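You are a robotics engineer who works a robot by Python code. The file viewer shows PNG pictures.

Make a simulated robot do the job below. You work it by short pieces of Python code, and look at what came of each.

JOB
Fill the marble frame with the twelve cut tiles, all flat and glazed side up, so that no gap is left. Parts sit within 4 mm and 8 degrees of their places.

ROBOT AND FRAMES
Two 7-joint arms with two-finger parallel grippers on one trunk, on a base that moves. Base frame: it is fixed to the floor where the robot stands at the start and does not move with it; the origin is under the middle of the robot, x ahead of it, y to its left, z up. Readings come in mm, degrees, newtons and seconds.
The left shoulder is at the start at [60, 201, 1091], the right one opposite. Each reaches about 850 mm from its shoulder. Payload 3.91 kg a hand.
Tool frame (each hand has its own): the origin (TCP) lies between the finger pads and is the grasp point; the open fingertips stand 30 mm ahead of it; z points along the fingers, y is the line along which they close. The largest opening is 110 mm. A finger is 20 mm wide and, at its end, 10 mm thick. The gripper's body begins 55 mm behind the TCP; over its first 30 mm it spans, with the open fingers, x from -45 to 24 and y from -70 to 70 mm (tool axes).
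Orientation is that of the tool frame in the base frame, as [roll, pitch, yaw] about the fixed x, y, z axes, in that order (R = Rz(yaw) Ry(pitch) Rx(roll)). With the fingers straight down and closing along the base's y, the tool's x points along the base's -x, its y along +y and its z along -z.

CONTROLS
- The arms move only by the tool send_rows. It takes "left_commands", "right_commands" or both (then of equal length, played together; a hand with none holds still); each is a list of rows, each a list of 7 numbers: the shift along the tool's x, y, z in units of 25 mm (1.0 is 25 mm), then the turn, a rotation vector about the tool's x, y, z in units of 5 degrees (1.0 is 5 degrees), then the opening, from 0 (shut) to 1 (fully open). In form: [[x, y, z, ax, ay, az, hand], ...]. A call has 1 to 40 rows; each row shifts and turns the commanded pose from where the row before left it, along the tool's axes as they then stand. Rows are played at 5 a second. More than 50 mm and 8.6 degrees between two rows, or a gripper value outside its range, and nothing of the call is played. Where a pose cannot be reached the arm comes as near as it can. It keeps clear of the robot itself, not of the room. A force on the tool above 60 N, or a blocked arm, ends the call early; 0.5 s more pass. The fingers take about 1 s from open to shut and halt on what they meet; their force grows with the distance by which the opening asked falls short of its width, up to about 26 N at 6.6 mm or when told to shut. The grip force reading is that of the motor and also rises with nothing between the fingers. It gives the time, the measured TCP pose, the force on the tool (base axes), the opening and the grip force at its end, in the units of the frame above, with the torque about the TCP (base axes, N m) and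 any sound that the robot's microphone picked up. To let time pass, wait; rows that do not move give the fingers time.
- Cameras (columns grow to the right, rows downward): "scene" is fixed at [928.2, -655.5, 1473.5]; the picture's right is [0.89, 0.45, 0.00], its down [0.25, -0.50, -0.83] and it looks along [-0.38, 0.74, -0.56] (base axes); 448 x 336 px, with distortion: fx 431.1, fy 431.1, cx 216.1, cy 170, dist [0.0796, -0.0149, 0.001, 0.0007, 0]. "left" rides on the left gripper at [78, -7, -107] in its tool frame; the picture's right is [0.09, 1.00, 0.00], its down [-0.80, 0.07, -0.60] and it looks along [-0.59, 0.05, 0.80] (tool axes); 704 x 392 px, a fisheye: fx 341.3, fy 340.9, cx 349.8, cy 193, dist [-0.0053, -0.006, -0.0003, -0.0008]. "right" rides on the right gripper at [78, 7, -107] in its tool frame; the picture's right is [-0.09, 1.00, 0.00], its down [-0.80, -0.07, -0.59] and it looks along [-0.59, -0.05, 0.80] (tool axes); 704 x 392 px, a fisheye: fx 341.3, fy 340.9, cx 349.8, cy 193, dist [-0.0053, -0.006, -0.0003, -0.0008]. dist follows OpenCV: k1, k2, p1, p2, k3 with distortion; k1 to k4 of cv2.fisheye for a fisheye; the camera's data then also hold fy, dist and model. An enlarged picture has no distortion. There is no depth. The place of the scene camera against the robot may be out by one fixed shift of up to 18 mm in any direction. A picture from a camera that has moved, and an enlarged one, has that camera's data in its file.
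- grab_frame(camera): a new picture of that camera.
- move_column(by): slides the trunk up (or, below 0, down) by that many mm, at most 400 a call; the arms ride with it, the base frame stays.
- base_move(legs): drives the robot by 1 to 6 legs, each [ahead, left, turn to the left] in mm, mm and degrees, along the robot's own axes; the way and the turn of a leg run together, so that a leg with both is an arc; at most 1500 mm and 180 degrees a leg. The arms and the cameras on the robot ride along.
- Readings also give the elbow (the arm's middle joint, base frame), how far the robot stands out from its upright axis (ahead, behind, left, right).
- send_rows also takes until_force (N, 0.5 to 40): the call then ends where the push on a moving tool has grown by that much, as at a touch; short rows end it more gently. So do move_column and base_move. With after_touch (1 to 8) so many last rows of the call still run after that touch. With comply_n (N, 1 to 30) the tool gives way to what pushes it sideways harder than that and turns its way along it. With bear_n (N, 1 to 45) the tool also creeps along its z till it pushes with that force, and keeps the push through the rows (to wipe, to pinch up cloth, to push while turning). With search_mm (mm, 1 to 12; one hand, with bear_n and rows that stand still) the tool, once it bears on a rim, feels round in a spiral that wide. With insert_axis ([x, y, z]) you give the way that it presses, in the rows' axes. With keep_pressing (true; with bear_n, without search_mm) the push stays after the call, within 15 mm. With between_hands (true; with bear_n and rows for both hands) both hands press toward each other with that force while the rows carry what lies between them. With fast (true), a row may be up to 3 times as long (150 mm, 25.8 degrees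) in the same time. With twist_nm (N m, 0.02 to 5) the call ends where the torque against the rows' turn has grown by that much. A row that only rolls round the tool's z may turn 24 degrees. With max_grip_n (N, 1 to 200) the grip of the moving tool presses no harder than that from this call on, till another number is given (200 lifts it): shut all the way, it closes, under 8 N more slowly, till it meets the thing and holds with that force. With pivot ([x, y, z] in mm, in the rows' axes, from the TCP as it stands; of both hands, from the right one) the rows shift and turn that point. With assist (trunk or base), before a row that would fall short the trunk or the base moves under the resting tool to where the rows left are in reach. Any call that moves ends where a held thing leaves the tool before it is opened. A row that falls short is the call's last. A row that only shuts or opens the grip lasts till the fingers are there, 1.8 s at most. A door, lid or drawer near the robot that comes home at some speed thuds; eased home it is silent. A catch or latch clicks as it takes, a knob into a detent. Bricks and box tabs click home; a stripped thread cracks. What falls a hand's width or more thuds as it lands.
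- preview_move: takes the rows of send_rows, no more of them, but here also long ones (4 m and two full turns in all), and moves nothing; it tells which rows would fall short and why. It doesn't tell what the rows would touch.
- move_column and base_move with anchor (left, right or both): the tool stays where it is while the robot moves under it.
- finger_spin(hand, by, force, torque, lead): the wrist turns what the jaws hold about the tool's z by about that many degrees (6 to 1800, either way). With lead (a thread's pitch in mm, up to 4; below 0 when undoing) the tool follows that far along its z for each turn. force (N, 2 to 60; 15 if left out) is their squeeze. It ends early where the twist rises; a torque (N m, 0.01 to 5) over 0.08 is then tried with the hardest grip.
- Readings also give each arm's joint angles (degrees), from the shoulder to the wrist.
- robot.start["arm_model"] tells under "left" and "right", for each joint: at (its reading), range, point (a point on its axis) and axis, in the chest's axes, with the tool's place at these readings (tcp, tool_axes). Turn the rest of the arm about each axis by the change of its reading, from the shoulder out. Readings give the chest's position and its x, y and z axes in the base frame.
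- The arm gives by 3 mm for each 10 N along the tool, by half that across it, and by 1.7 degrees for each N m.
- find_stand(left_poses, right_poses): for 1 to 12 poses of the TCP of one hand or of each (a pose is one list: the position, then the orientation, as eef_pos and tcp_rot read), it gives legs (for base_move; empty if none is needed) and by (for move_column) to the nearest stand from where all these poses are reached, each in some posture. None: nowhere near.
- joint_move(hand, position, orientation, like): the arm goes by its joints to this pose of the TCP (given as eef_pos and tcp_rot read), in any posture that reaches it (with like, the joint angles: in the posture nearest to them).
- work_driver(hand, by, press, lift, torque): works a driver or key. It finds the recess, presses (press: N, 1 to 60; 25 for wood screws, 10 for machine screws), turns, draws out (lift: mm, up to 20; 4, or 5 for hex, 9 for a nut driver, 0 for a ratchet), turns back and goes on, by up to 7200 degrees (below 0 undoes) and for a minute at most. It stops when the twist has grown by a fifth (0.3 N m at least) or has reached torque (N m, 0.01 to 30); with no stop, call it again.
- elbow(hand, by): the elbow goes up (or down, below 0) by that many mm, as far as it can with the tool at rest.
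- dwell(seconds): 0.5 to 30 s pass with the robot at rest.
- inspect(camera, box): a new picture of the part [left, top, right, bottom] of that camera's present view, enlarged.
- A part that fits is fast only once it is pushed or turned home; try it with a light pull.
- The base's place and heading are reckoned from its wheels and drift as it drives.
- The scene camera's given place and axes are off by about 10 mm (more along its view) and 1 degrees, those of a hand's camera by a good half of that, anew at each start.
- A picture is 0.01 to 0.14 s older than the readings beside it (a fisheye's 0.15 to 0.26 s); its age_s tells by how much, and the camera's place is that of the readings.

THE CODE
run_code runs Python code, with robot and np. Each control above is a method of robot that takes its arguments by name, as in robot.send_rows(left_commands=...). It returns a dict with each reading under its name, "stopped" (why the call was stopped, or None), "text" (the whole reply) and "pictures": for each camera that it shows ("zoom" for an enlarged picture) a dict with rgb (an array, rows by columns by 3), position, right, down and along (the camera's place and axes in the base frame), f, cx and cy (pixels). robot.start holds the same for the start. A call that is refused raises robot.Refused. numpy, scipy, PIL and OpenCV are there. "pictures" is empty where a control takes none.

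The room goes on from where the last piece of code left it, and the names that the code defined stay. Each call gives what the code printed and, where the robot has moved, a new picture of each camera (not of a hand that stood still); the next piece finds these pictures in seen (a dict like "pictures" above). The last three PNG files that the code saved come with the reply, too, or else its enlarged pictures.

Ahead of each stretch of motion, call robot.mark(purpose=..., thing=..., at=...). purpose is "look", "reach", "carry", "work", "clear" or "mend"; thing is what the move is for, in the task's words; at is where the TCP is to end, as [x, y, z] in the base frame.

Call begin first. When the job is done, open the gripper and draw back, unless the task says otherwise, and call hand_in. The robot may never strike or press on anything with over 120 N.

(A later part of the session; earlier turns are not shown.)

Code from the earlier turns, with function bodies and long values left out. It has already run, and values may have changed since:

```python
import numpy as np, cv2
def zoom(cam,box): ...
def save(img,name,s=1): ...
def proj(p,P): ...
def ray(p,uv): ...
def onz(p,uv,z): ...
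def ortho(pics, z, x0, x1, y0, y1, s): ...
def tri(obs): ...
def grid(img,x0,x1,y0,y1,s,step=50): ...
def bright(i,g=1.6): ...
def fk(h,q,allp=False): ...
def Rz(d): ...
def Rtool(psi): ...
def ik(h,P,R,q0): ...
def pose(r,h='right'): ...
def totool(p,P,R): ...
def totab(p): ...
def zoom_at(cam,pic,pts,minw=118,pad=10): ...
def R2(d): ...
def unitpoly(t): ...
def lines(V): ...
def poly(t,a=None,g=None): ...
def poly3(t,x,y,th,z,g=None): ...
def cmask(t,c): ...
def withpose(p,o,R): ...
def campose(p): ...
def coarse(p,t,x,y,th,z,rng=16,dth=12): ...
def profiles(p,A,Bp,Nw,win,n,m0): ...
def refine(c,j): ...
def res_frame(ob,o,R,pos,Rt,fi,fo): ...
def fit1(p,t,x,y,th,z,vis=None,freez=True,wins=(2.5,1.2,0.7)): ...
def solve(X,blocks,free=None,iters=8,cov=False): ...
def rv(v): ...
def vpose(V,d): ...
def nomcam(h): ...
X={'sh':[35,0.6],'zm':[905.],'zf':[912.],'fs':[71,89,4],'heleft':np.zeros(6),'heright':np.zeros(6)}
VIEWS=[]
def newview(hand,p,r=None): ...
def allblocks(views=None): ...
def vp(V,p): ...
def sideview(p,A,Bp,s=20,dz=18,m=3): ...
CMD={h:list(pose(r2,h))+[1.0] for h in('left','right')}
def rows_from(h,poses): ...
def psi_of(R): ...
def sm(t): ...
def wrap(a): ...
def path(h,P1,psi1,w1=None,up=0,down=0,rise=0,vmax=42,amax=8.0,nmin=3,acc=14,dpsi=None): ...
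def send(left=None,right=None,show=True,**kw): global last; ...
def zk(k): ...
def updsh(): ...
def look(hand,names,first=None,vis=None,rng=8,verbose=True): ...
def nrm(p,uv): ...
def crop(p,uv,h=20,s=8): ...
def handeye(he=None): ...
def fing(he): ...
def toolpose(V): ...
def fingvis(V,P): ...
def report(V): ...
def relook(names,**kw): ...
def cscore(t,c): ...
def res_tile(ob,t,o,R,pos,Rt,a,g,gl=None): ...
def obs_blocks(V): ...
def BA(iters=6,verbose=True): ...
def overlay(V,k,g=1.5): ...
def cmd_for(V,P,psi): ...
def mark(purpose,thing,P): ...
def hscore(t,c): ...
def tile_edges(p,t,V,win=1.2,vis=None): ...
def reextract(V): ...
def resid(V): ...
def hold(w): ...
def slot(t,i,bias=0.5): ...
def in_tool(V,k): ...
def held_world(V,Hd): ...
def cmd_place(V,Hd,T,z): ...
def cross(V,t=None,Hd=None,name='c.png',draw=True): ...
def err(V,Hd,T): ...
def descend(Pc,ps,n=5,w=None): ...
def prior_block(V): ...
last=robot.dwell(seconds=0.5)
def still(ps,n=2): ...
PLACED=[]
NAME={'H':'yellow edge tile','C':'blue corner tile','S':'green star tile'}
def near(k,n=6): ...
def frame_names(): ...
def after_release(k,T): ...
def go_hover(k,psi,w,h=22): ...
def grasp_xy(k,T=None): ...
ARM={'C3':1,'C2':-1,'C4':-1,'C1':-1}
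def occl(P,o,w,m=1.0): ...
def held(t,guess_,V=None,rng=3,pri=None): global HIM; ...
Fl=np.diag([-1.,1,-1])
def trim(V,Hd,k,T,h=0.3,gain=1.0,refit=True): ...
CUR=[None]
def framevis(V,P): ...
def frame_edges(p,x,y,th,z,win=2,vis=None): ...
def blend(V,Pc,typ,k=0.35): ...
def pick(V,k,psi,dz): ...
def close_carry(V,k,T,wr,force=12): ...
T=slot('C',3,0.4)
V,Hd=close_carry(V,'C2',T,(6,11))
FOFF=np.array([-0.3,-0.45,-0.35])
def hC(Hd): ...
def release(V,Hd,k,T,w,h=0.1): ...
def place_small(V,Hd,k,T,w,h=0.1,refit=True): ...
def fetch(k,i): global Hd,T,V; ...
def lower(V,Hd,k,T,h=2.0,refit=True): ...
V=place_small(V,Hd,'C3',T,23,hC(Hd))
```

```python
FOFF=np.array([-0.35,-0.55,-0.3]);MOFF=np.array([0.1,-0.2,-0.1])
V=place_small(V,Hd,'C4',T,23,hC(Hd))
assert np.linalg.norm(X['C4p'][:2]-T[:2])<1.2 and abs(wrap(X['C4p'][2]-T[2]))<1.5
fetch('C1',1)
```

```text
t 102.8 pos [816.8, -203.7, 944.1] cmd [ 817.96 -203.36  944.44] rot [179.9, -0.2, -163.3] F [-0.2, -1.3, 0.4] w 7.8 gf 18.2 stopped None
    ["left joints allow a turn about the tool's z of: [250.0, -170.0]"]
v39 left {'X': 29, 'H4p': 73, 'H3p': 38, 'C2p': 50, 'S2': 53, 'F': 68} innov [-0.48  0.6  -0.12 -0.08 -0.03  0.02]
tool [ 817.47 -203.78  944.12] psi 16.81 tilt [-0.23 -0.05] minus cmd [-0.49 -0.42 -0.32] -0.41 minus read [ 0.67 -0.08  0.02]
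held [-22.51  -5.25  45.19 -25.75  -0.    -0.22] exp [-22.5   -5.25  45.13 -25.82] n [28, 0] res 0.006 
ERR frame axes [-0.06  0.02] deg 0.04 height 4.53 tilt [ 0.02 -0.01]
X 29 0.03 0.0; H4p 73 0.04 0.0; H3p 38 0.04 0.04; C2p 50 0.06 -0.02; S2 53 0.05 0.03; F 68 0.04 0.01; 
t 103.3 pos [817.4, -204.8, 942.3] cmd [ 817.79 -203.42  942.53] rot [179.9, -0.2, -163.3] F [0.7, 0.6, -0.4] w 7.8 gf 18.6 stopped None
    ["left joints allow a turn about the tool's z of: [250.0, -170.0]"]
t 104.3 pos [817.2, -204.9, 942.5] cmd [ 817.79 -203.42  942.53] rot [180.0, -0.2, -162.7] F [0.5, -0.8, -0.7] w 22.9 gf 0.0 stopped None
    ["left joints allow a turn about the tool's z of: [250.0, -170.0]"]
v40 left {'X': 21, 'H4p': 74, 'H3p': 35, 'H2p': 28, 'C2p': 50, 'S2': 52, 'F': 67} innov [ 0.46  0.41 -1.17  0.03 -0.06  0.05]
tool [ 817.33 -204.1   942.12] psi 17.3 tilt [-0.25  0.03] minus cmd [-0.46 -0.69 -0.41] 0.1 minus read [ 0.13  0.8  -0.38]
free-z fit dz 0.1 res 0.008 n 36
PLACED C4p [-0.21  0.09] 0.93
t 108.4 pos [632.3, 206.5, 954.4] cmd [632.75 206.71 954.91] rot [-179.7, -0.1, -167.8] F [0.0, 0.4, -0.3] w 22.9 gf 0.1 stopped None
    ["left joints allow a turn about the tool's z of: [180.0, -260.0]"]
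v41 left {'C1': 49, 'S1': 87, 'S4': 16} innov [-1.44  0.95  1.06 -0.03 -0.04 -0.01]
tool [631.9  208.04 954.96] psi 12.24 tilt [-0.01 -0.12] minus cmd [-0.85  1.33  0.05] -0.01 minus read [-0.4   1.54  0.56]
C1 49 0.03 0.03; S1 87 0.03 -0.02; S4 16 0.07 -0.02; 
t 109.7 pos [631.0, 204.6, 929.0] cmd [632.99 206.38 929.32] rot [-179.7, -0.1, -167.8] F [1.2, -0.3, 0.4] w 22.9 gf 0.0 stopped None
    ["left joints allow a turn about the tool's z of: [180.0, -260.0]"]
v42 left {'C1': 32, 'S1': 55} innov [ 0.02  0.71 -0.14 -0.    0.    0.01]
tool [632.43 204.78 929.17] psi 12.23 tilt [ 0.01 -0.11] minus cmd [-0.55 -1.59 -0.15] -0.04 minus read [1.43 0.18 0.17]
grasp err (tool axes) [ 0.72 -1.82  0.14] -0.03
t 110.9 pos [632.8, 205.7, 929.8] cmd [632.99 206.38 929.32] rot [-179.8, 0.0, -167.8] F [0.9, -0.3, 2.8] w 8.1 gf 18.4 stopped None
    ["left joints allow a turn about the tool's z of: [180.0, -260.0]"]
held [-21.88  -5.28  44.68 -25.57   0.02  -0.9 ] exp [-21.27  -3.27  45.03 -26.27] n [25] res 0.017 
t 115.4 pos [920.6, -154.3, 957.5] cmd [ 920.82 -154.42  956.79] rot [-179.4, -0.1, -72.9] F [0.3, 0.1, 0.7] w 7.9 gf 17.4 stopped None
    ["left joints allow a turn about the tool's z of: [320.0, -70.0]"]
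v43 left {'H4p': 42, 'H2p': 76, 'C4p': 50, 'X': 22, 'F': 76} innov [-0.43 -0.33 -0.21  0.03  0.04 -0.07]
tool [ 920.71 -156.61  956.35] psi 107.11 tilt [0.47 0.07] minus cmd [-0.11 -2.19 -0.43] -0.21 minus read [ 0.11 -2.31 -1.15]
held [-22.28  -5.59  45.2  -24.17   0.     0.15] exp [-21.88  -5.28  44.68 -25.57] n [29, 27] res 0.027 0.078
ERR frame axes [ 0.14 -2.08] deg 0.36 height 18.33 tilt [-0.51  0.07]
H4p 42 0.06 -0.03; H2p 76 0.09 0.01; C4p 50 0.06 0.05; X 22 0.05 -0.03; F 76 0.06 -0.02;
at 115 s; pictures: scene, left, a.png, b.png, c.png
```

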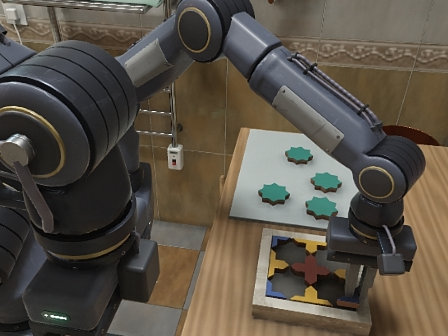

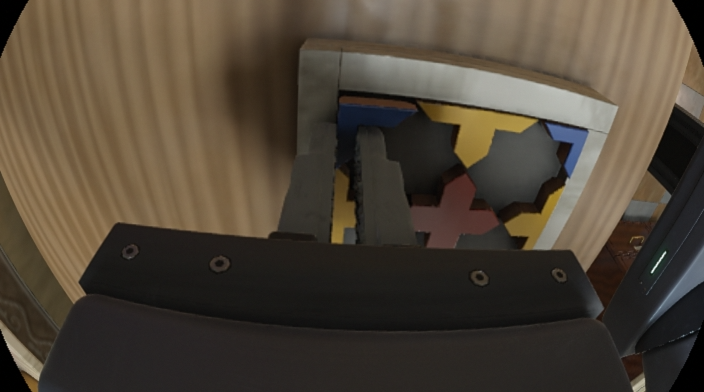

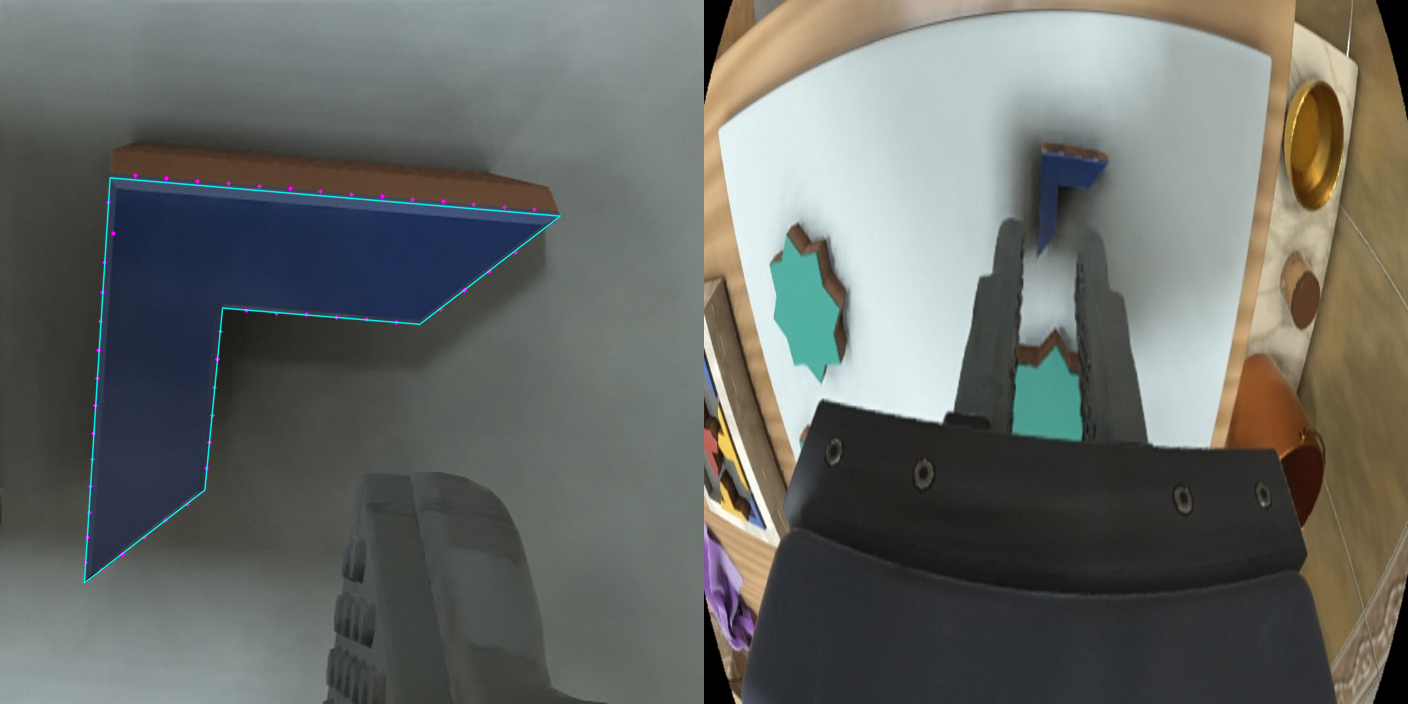

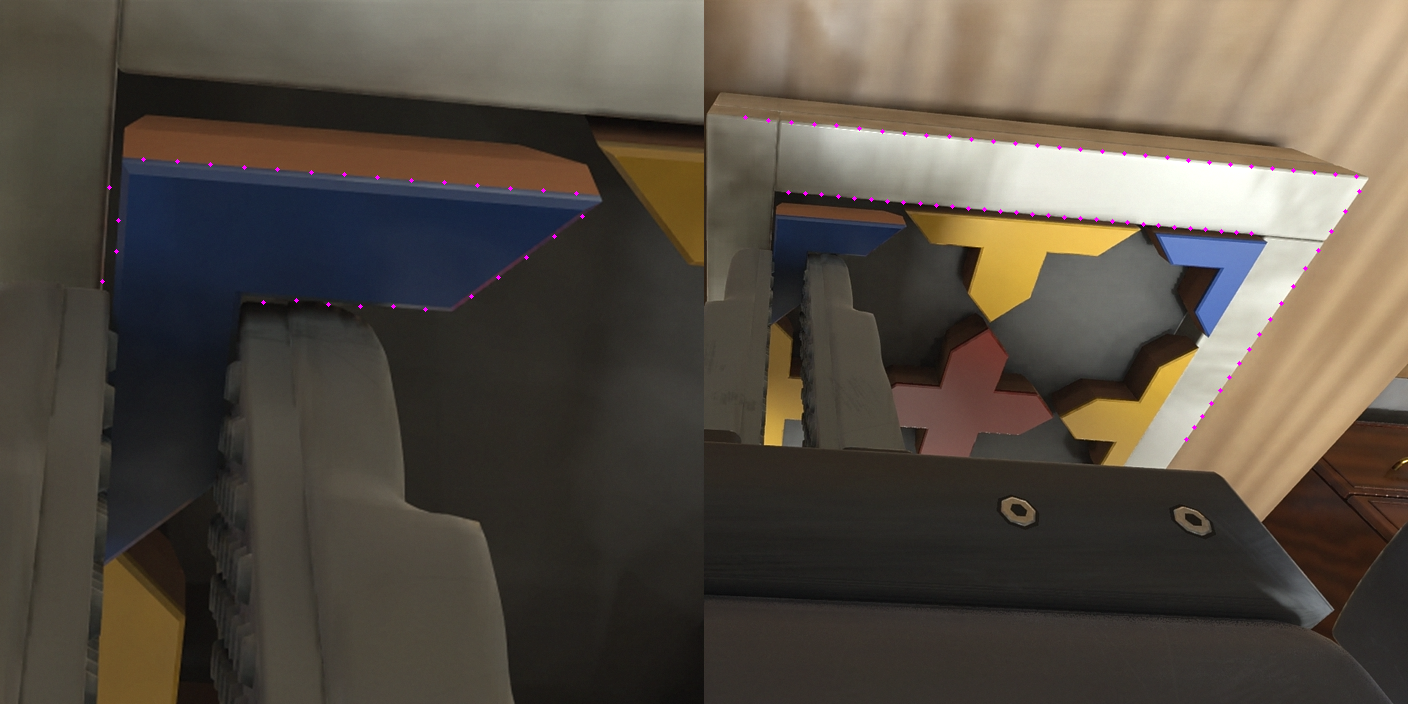

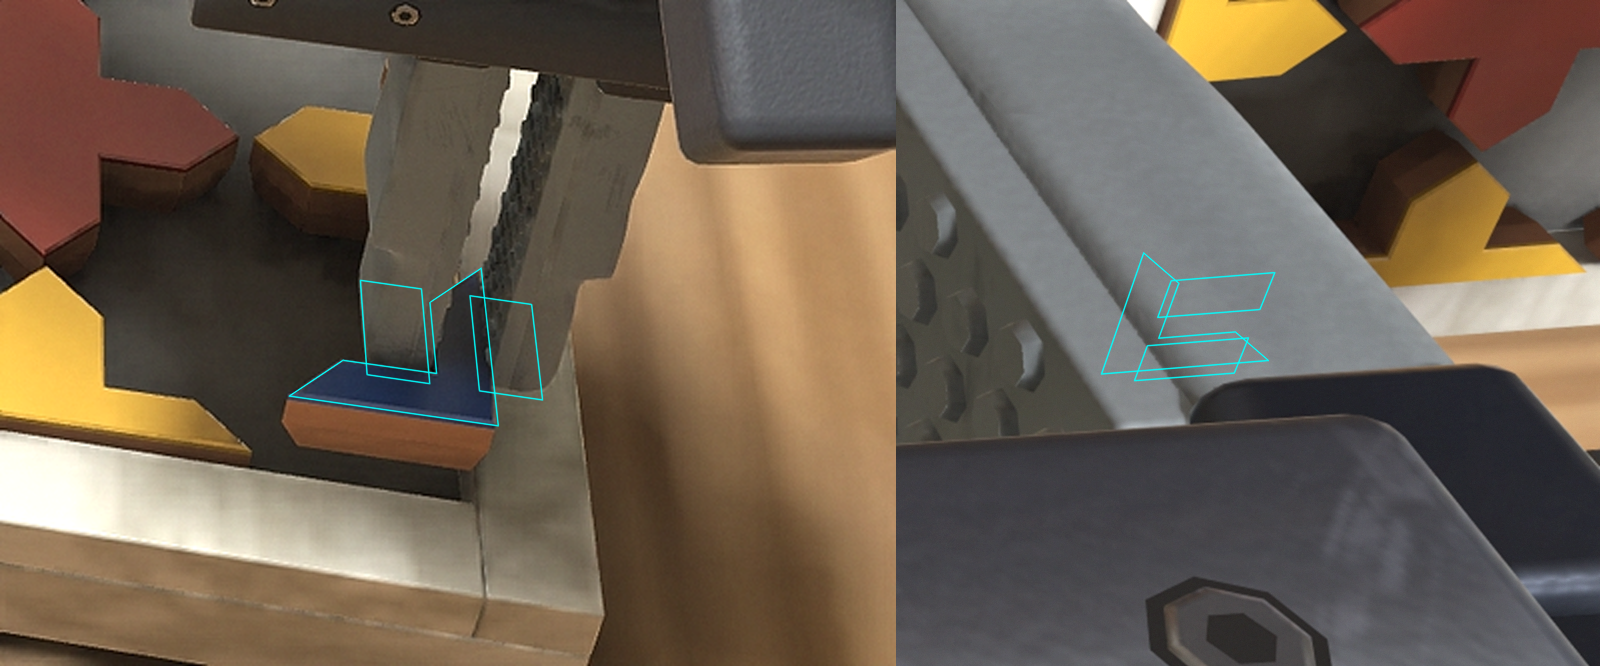

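```python
Hd=(Fl@[-22.1,-5.4,-24.7],Fl@Rz(45.1))
V=place_small(V,Hd,'C1',T,23,hC(Hd),refit=False)
assert np.linalg.norm(X['C1p'][:2]-T[:2])<1.2 and abs(wrap(X['C1p'][2]-T[2]))<1.5
V=go_hover('S2',X['S2'][2]+67.5,76);resid(V)
```

```text
t 116.8 pos [918.9, -154.3, 944.3] cmd [ 920.63 -154.12  944.49] rot [-179.4, -0.1, -72.9] F [-0.6, 0.1, 0.5] w 7.9 gf 17.7 stopped None
    ["left joints allow a turn about the tool's z of: [320.0, -70.0]"]
v44 left {'H4p': 37, 'H2p': 75, 'C4p': 50, 'X': 19, 'F': 74} innov [ 0.61  0.84  0.01  0.11  0.01 -0.1 ]
tool [ 919.37 -155.5   944.59] psi 107.09 tilt [0.54 0.04] minus cmd [-1.26 -1.37  0.09] 0.02 minus read [ 0.47 -1.2   0.29]
held [-21.5   -5.13  45.14 -26.29  -0.03  -0.65] exp [-22.1  -5.4  45.1 -24.7] n [25, 27] res 0.007 0.054
ERR frame axes [-0.98 -0.48] deg 0.23 height 6.05 tilt [-0.54 -0.04]
H4p 37 0.08 -0.0; H2p 75 0.1 0.05; C4p 50 0.04 0.03; X 19 0.06 -0.05; F 74 0.08 -0.03; 
t 117.3 pos [919.8, -155.1, 941.7] cmd [ 920.84 -153.9   942.27] rot [-179.5, 0.0, -73.3] F [-0.7, -0.3, 1.3] w 7.9 gf 18.7 stopped None
    ["left joints allow a turn about the tool's z of: [320.0, -70.0]"]
t 118.1 pos [919.6, -155.4, 941.9] cmd [ 920.84 -153.9   942.27] rot [-179.7, 0.0, -73.4] F [0.1, -0.3, 0.0] w 22.9 gf 0.0 stopped None
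    ["left joints allow a turn about the tool's z of: [320.0, -70.0]"]
v45 left {'H4p': 36, 'H1p': 27, 'H2p': 76, 'C4p': 50, 'F': 74} innov [ 0.18 -0.78  0.09  0.05 -0.04 -0.  ]
tool [ 919.74 -155.45  941.76] psi 106.61 tilt [0.31 0.15] minus cmd [-1.1  -1.55 -0.52] -0.34 minus read [ 0.14 -0.05 -0.14]
free-z fit dz 0.01 res 0.011 n 41
PLACED C1p [-0.95  0.18] -0.14
t 121.6 pos [809.6, 57.6, 954.5] cmd [810.78  58.5  954.91] rot [-179.9, -0.2, -112.0] F [-0.1, 0.7, 0.6] w 75.7 gf 0.0 stopped None
    ["left joints allow a turn about the tool's z of: [270.0, -160.0]"]
v46 left {'S2': 84, 'S3': 19, 'S1': 83} innov [-0.44  0.57  0.01  0.03  0.04 -0.03]
tool [810.17  57.61 954.52] psi 67.98 tilt [ 0.01 -0.23] minus cmd [-0.62 -0.89 -0.39] -0.22 minus read [0.57 0.01 0.02]
S2 84 0.03 0.02; S3 19 0.01 0.01; S1 83 0.02 0.01;
at 122 s; pictures: scene, left, c.png, b.png, a.png
```

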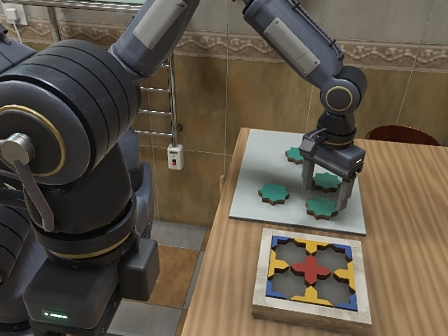

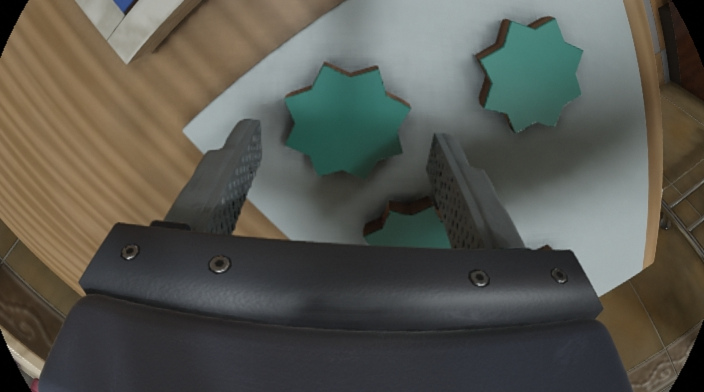

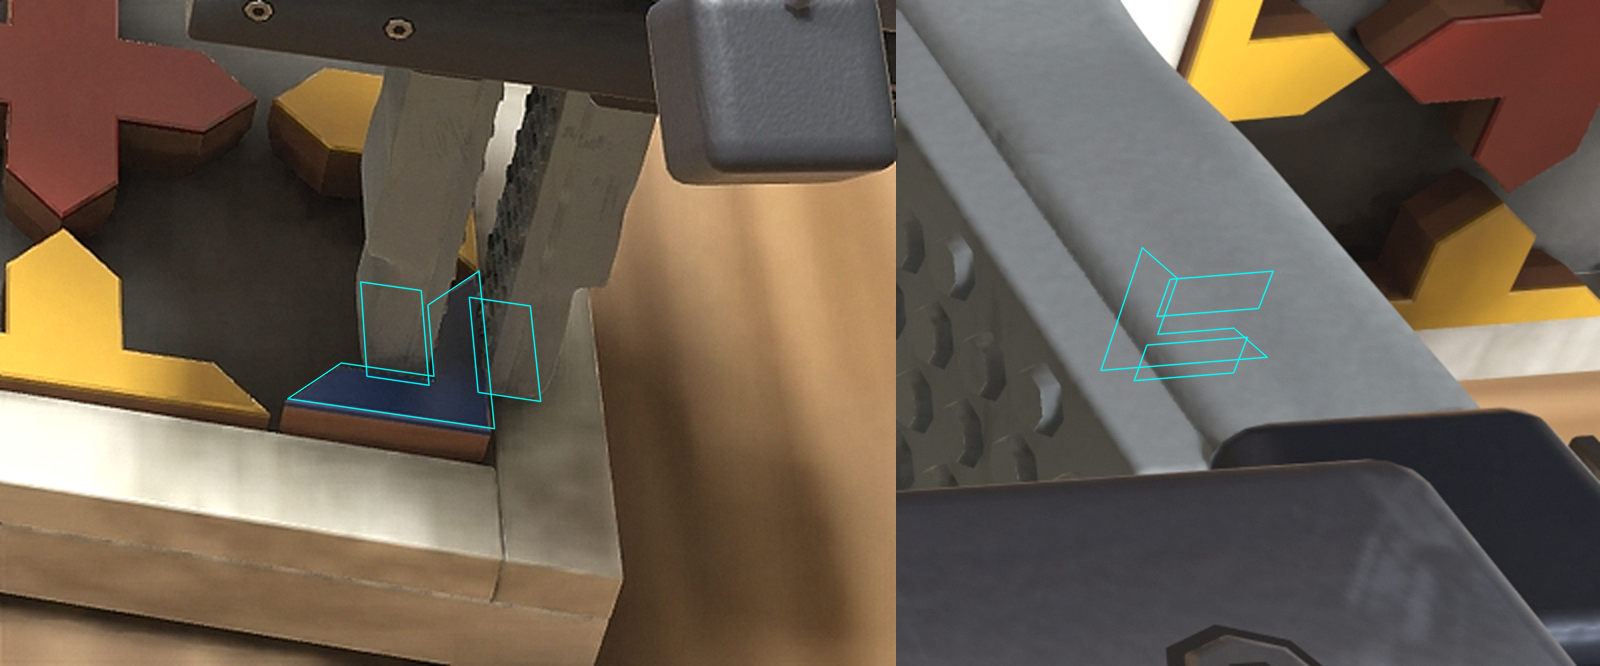

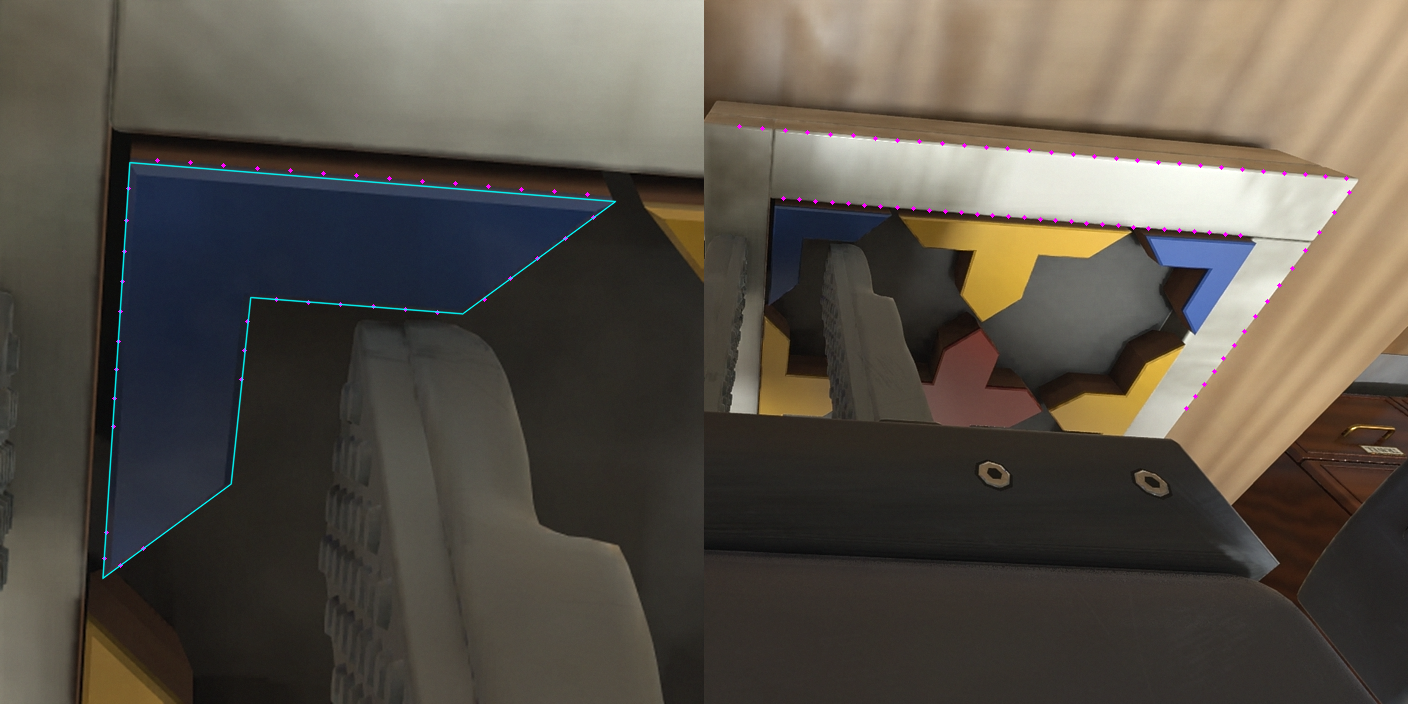

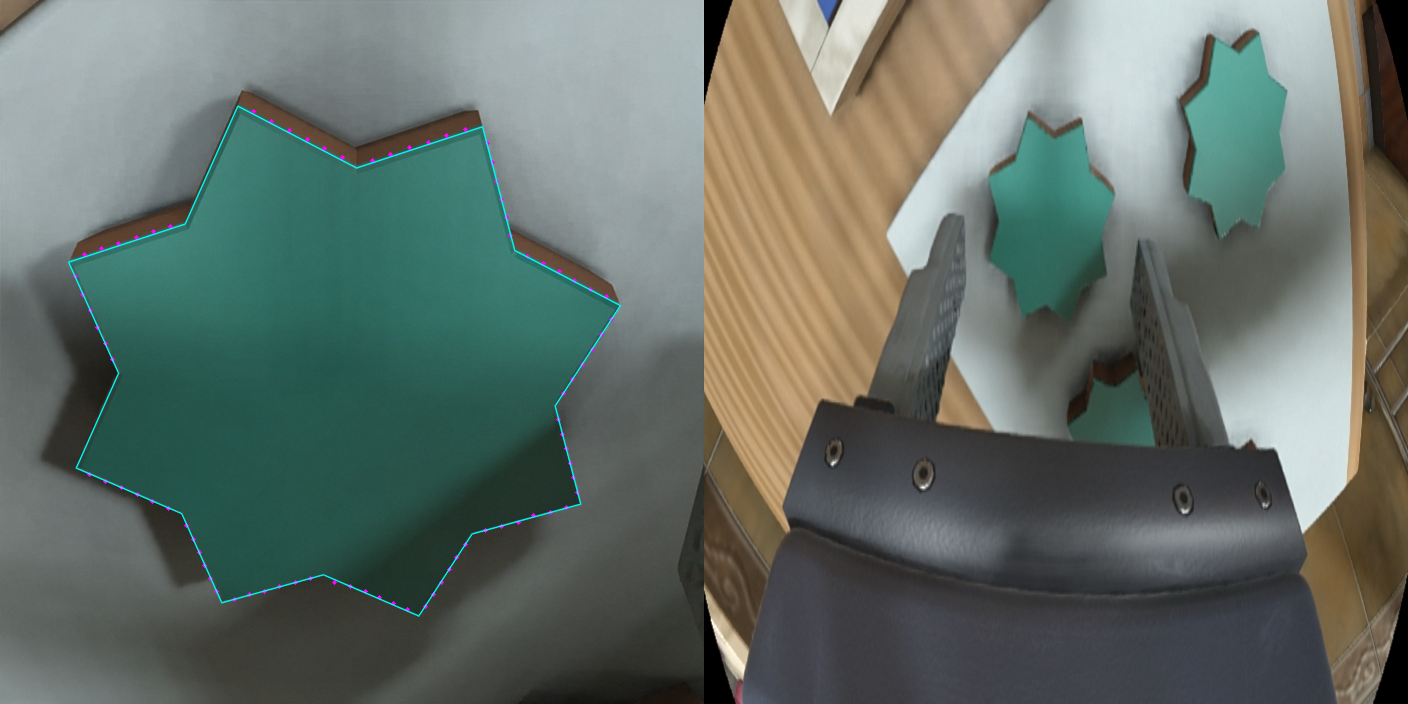

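```python
BA(4)
SL={'H4p':('H',0),'H2p':('H',1),'H1p':('H',2),'H3p':('H',3),'C4p':('C',0),'C1p':('C',1),'C3p':('C',2),'C2p':('C',3)}
for k,(t,i) in SL.items():
    s_=slot(t,i,0);print(k,R2(X['F'][2]).T@(X[k][:2]-s_[:2]),round(wrap(X[k][2]-s_[2]),2))
from scipy.optimize import minimize
def gaps(T):
    c=X['F'][:2];S=(poly3('S',*T,0)[:,:2]-c).astype(np.float32);g=[]
    for k in ['X']+PLACED:
        Q=(poly3(k[0],*X[k],0)[:,:2]-c).astype(np.float32)
        g+=[-cv2.pointPolygonTest(Q,(float(p[0]),float(p[1])),True) for p in S]+[-cv2.pointPolygonTest(S,(float(p[0]),float(p[1])),True) for p in Q]
    return np.array(g)
def starslot(i):
    T0=slot('S',i,0);s=minimize(lambda d:np.log(np.exp(-5*gaps(T0+d)).sum()),[0.1,0.1,0.1],method='Nelder-Mead',options={'initial_simplex':np.vstack([np.zeros(3),np.eye(3)*.3])})
    print('pocket',i,R2(X['F'][2]).T@s.x[:2],round(s.x[2],2),'min gap',round(gaps(T0+s.x).min(),2));return T0+s.x
for i in range(4):starslot(i)
offs=np.array([toolpose(W_)[0]-W_['cmd'][0] for W_ in VIEWS[7:] if W_['cmd'][0][1]<0 and W_['cmd'][0][2]<948]);print(offs.mean(0),offs.std(0),offs[-6:].mean(0))
FOFF=0.5*(offs.mean(0)+offs[-6:].mean(0))
def starT(i,k,psi_pick,psi_place):
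    T=starslot(i);want=X[k][2]+psi_place-psi_pick;T[2]+=45*np.round((want-T[2])/45);return T
psi=X['S2'][2]+67.5;V,e=pick(V,'S2',psi,26.3)
assert abs(e).max()<2.0 and e[2]>-1.0
T=starT(1,'S2',psi,39.5);V,Hd=close_carry(V,'S2',T,(55,64),force=18)
```

```text
sh [34.91  0.64] [0.02 0.01]
gl [0.87 0.58 0.5 ] [0.03 0.04 0.04]
zm [903.22] [0.18]
zf [914.25] [0.17]
fs [70.53 88.78  2.85] [0.05 0.06 0.03]
heleft [-5.75  2.05  1.99 -0.08  0.3   0.2 ] [0.07 0.07 0.06 0.02 0.02 0.02]
X [ 844.15 -127.49   16.99] [0.16 0.17 0.04]
F [ 844.11 -127.53   16.96] [0.16 0.17 0.03]
H4p [-0.07  0.02] -0.32
H2p [ 0.76 -0.52] 0.71
H1p [0.77 0.31] 0.03
H3p [0.78 0.17] -0.4
C4p [-0.66 -0.57] 1.02
C1p [-0.38 -0.27] -0.07
C3p [-0.29  0.1 ] -0.68
C2p [0.28 0.1 ] 0.35
pocket 0 [-0.07 -0.27] -0.17 min gap 1.18
pocket 1 [0.1  0.16] 0.1 min gap 0.77
pocket 2 [ 0.09 -0.09] -0.09 min gap 0.6
pocket 3 [0.24 0.15] -0.15 min gap 1.02
[-0.58 -0.81 -0.19] [0.5  0.38 0.39] [-0.87 -1.09  0.09]
t 122.8 pos [810.1, 56.9, 931.8] cmd [810.92  58.74 929.72] rot [-179.9, -0.2, -112.0] F [1.0, -0.6, -0.2] w 75.7 gf 0.1 stopped None
    ["left joints allow a turn about the tool's z of: [270.0, -160.0]"]
v47 left {'S2': 83, 'S1': 84} innov [-0.25 -0.22  0.01 -0.02  0.01  0.06]
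tool [810.25  57.25 930.18] psi 67.97 tilt [-0.06 -0.24] minus cmd [-0.67 -1.49  0.46] -0.46 minus read [ 0.15  0.35 -1.62]
grasp err (tool axes) [ 1.11  0.12 -0.66] -0.23
pocket 1 [0.1  0.16] 0.1 min gap 0.77
t 124.5 pos [810.3, 56.8, 931.6] cmd [810.92  58.74 929.72] rot [-179.7, 0.0, -111.6] F [0.9, -0.9, 0.3] w 60.2 gf 14.7 stopped None
    ["left joints allow a turn about the tool's z of: [270.0, -160.0]"]
held [  0.76  -0.33 -68.13 -26.54   0.36   0.56] exp [  1.23  -0.1  -67.27 -26.96] n [65] res 0.035 
t 127.6 pos [885.3, -151.3, 958.1] cmd [ 887.74 -149.75  957.84] rot [-179.9, -0.1, -139.4] F [-0.6, -0.2, -0.9] w 60.2 gf 15.1 stopped None
    ["left joints allow a turn about the tool's z of: [260.0, -150.0]"]
v48 left {'X': 67, 'H4p': 68, 'H1p': 29, 'H3p': 72, 'C2p': 50, 'S1': 84, 'H2p': 52, 'F': 60} innov [ 0.67 -0.46 -0.58 -0.   -0.03  0.02]
tool [ 886.64 -152.15  957.83] psi 40.58 tilt [ 0.07 -0.11] minus cmd [-1.1  -2.4  -0.01] -0.08 minus read [ 1.34 -0.85 -0.27]
held [  0.58  -0.41 -68.02 -26.15   0.89   0.98] exp [  0.76  -0.33 -68.14 -26.54] n [66, 50] res 0.063 0.158
ERR frame axes [-0.79 -1.41] deg 0.49 height 17.43 tilt [1.25 0.07]
X 67 0.02 -0.01; H4p 68 0.04 0.02; H1p 29 0.05 -0.04; H3p 72 0.05 0.02; C2p 50 0.06 -0.04; S1 84 0.02 0.02; H2p 52 0.03 -0.02; F 60 0.06 -0.04;
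at 128 s; pictures: scene, left, b.png, c.png
```

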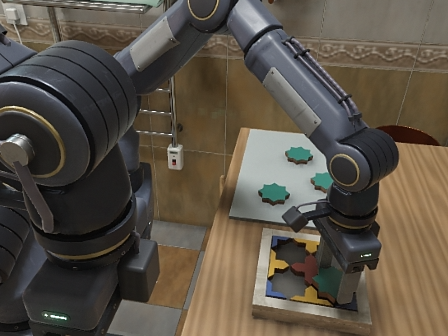

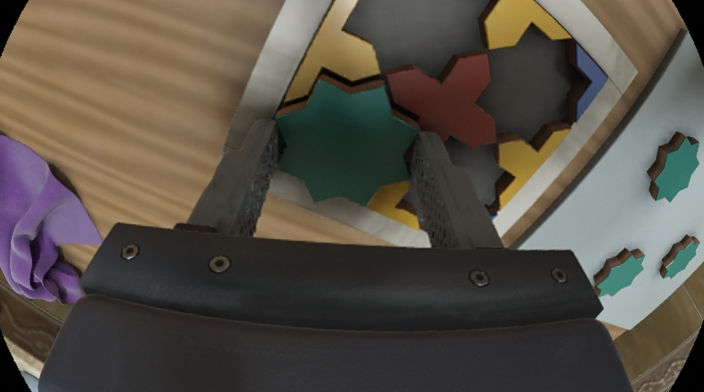

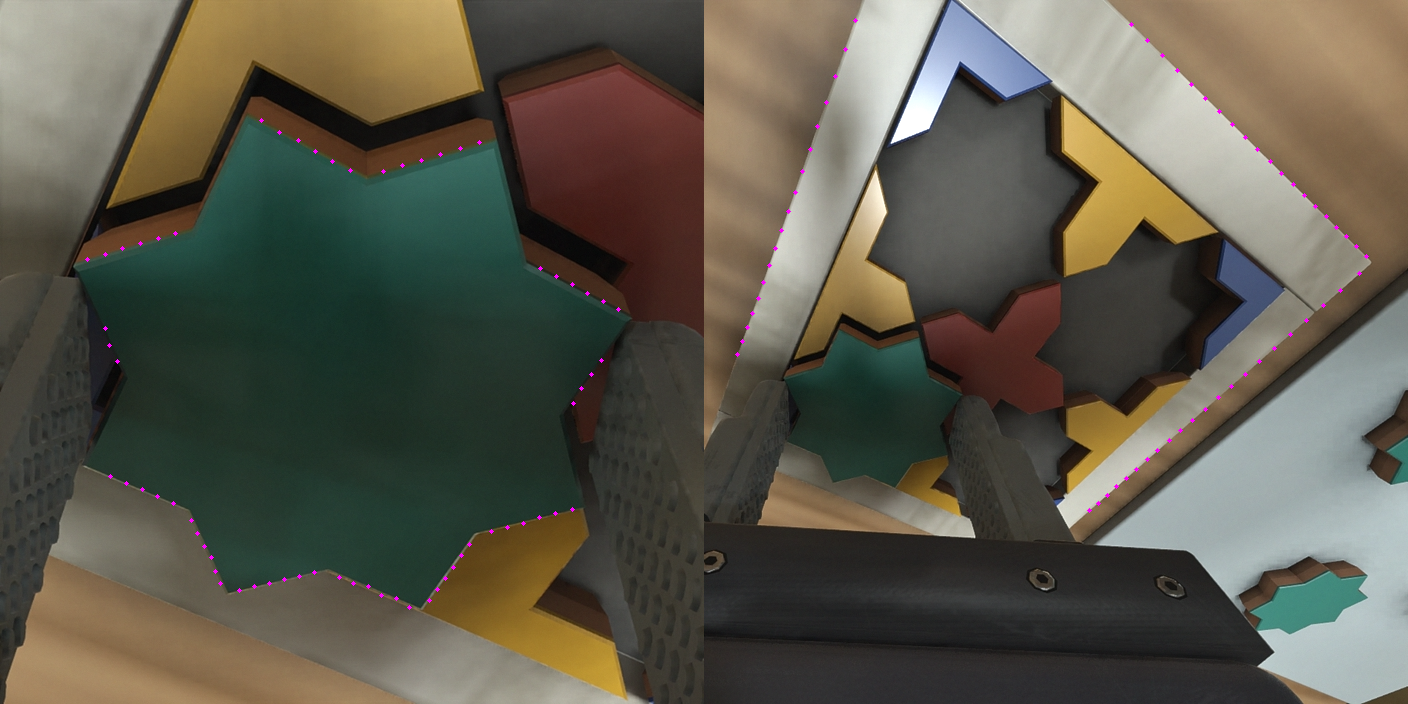

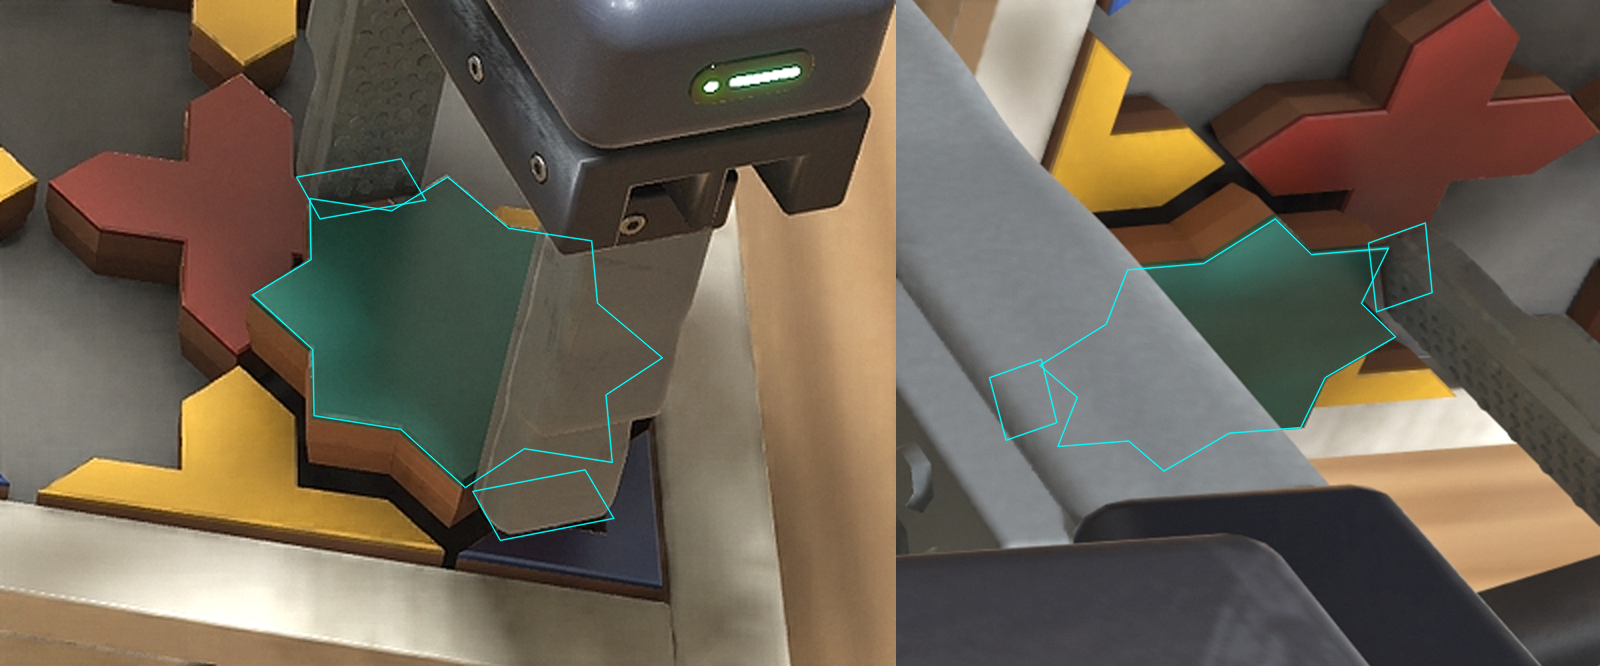

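```python
def hS(Hd): return 31.9-Hd[0][2]
FOFF=np.array([-0.85,-1.0,-0.05])
V,Hd,e=lower(V,Hd,'S2',T,hS(Hd)+2.0)
```

```text
t 129.0 pos [886.5, -151.0, 948.1] cmd [ 888.09 -149.47  948.23] rot [180.0, 0.0, -139.9] F [0.2, 0.7, -0.9] w 60.2 gf 14.7 stopped None
    ["left joints allow a turn about the tool's z of: [260.0, -150.0]"]
v49 left {'X': 65, 'H4p': 69, 'H1p': 29, 'H3p': 70, 'H2p': 45, 'C2p': 50, 'S1': 80, 'F': 61} innov [-0.33  1.24 -0.21 -0.1   0.   -0.05]
tool [ 886.59 -150.18  947.92] psi 40.08 tilt [-0.04 -0.06] minus cmd [-1.5  -0.72 -0.31] -0.09 minus read [ 0.09  0.82 -0.18]
held [  0.9   -0.41 -68.08 -26.72   0.34   0.6 ] exp [  0.58  -0.41 -68.03 -26.15] n [72, 49] res 0.063 0.095
ERR frame axes [-0.01  0.64] deg -0.06 height 6.94 tilt [0.72 0.18]
X 65 0.03 0.02; H4p 69 0.03 0.0; H1p 29 0.11 0.01; H3p 70 0.05 0.03; H2p 45 0.03 -0.03; C2p 50 0.06 -0.02; S1 80 0.03 0.03; F 61 0.05 -0.04;
at 129 s; pictures: scene, left, c.png
```

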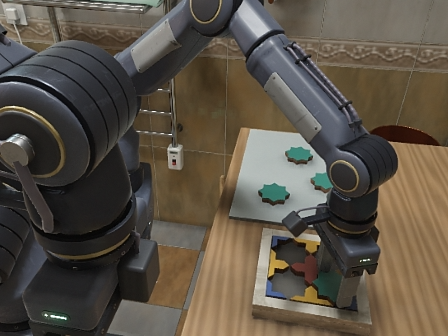

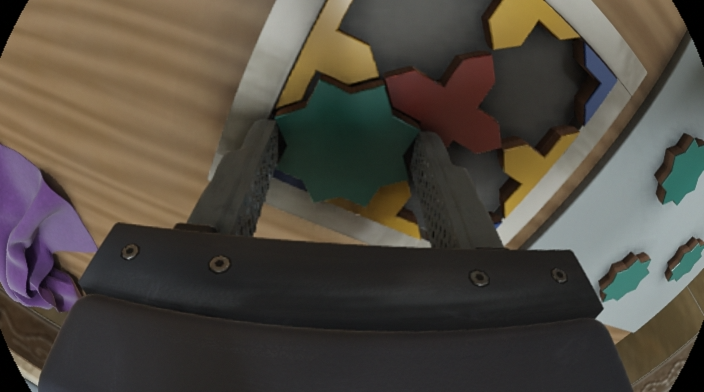

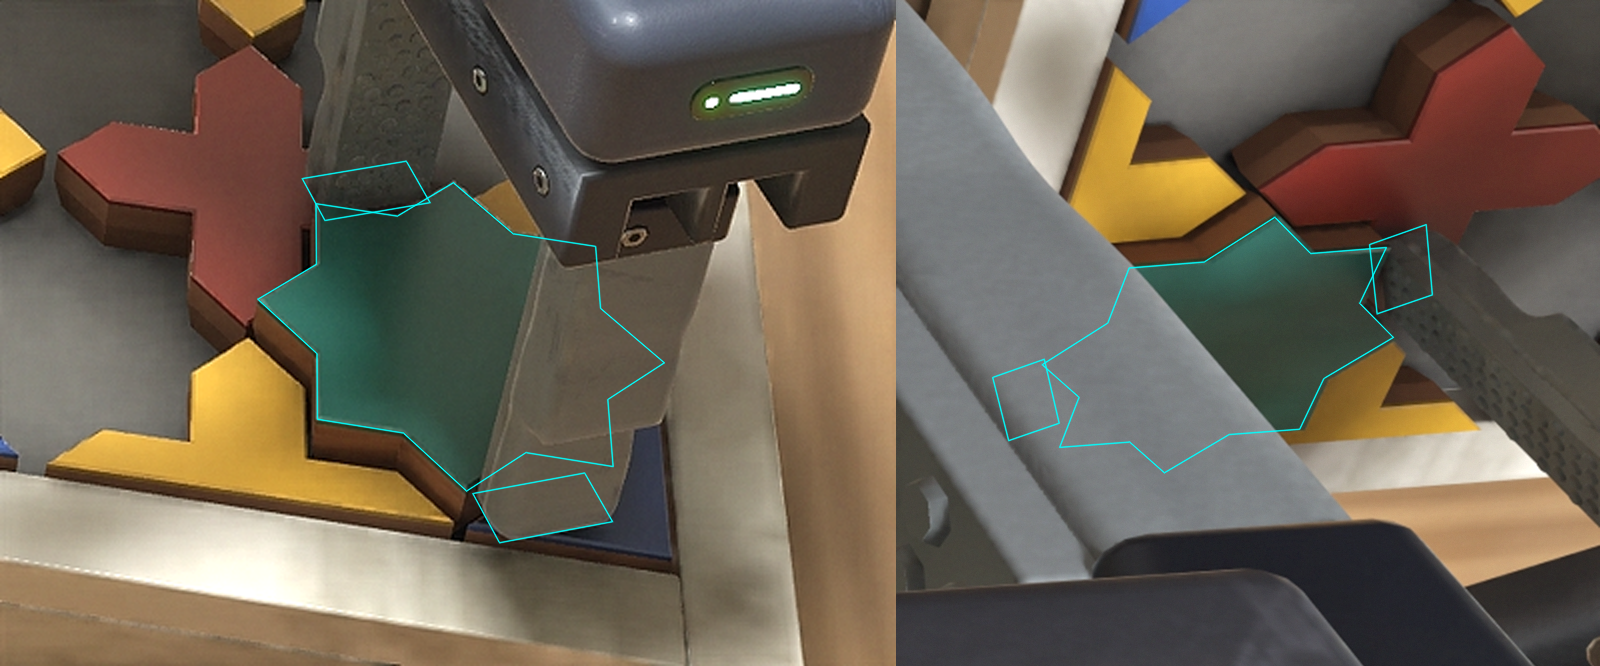

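```python
def release(V,Hd,k,T,w,h=0.1):
    Pc,ps=cmd_place(V,Hd,T,zk('X')+h);Pc=blend(V,Pc,FOFF+[0.1,0,0],0.55);P0,R0_,w0=CMD['left'];mark('carry',NAME[k[0]],Pc)
    send([(Pc,Rz(0.5*wrap(ps-psi_of(R0_)))@R0_,w0)])
    mark('clear',NAME[k[0]],Pc);send(still(hold(w),1))
    V=after_release(k,T);resid(V);save(np.hstack([overlay(V,k+'p'),overlay(V,'F')]),'b.png');cross(V,draw=False);CUR[0]=None;return V
V=release(V,Hd,'S2',T,75,hS(Hd))
```

```text
t 129.5 pos [885.5, -151.1, 945.6] cmd [ 887.95 -149.95  946.36] rot [180.0, 0.0, -139.9] F [0.4, -0.3, -1.0] w 60.2 gf 14.5 stopped None
    ["left joints allow a turn about the tool's z of: [260.0, -150.0]"]
t 130.5 pos [885.4, -151.2, 945.8] cmd [ 887.95 -149.95  946.36] rot [179.9, 0.0, -139.9] F [-0.2, 0.5, -1.2] w 74.8 gf 0.1 stopped None
    ["left joints allow a turn about the tool's z of: [260.0, -150.0]"]
v50 left {'X': 67, 'H4p': 68, 'H1p': 55, 'H3p': 60, 'H2p': 57, 'C2p': 50, 'C1p': 36, 'S1': 76, 'F': 58} innov [-0.49  0.99 -0.38  0.08 -0.   -0.02]
tool [ 886.44 -150.67  946.23] psi 40.07 tilt [-0.11 -0.02] minus cmd [-1.51 -0.72 -0.13] -0.13 minus read [1.04 0.53 0.43]
free-z fit dz -0.08 res 0.064 n 70
PLACED S2p [-0.49  0.4 ] -0.08
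X 67 0.03 -0.02; H4p 68 0.03 -0.02; H1p 55 0.07 0.01; H3p 60 0.04 0.03; H2p 57 0.05 0.02; C2p 50 0.05 -0.03; C1p 36 0.09 -0.02; S1 76 0.03 0.03; F 58 0.04 -0.03; S2p 70 0.05 -0.04;
at 131 s; pictures: scene, left, b.png, c.png
```

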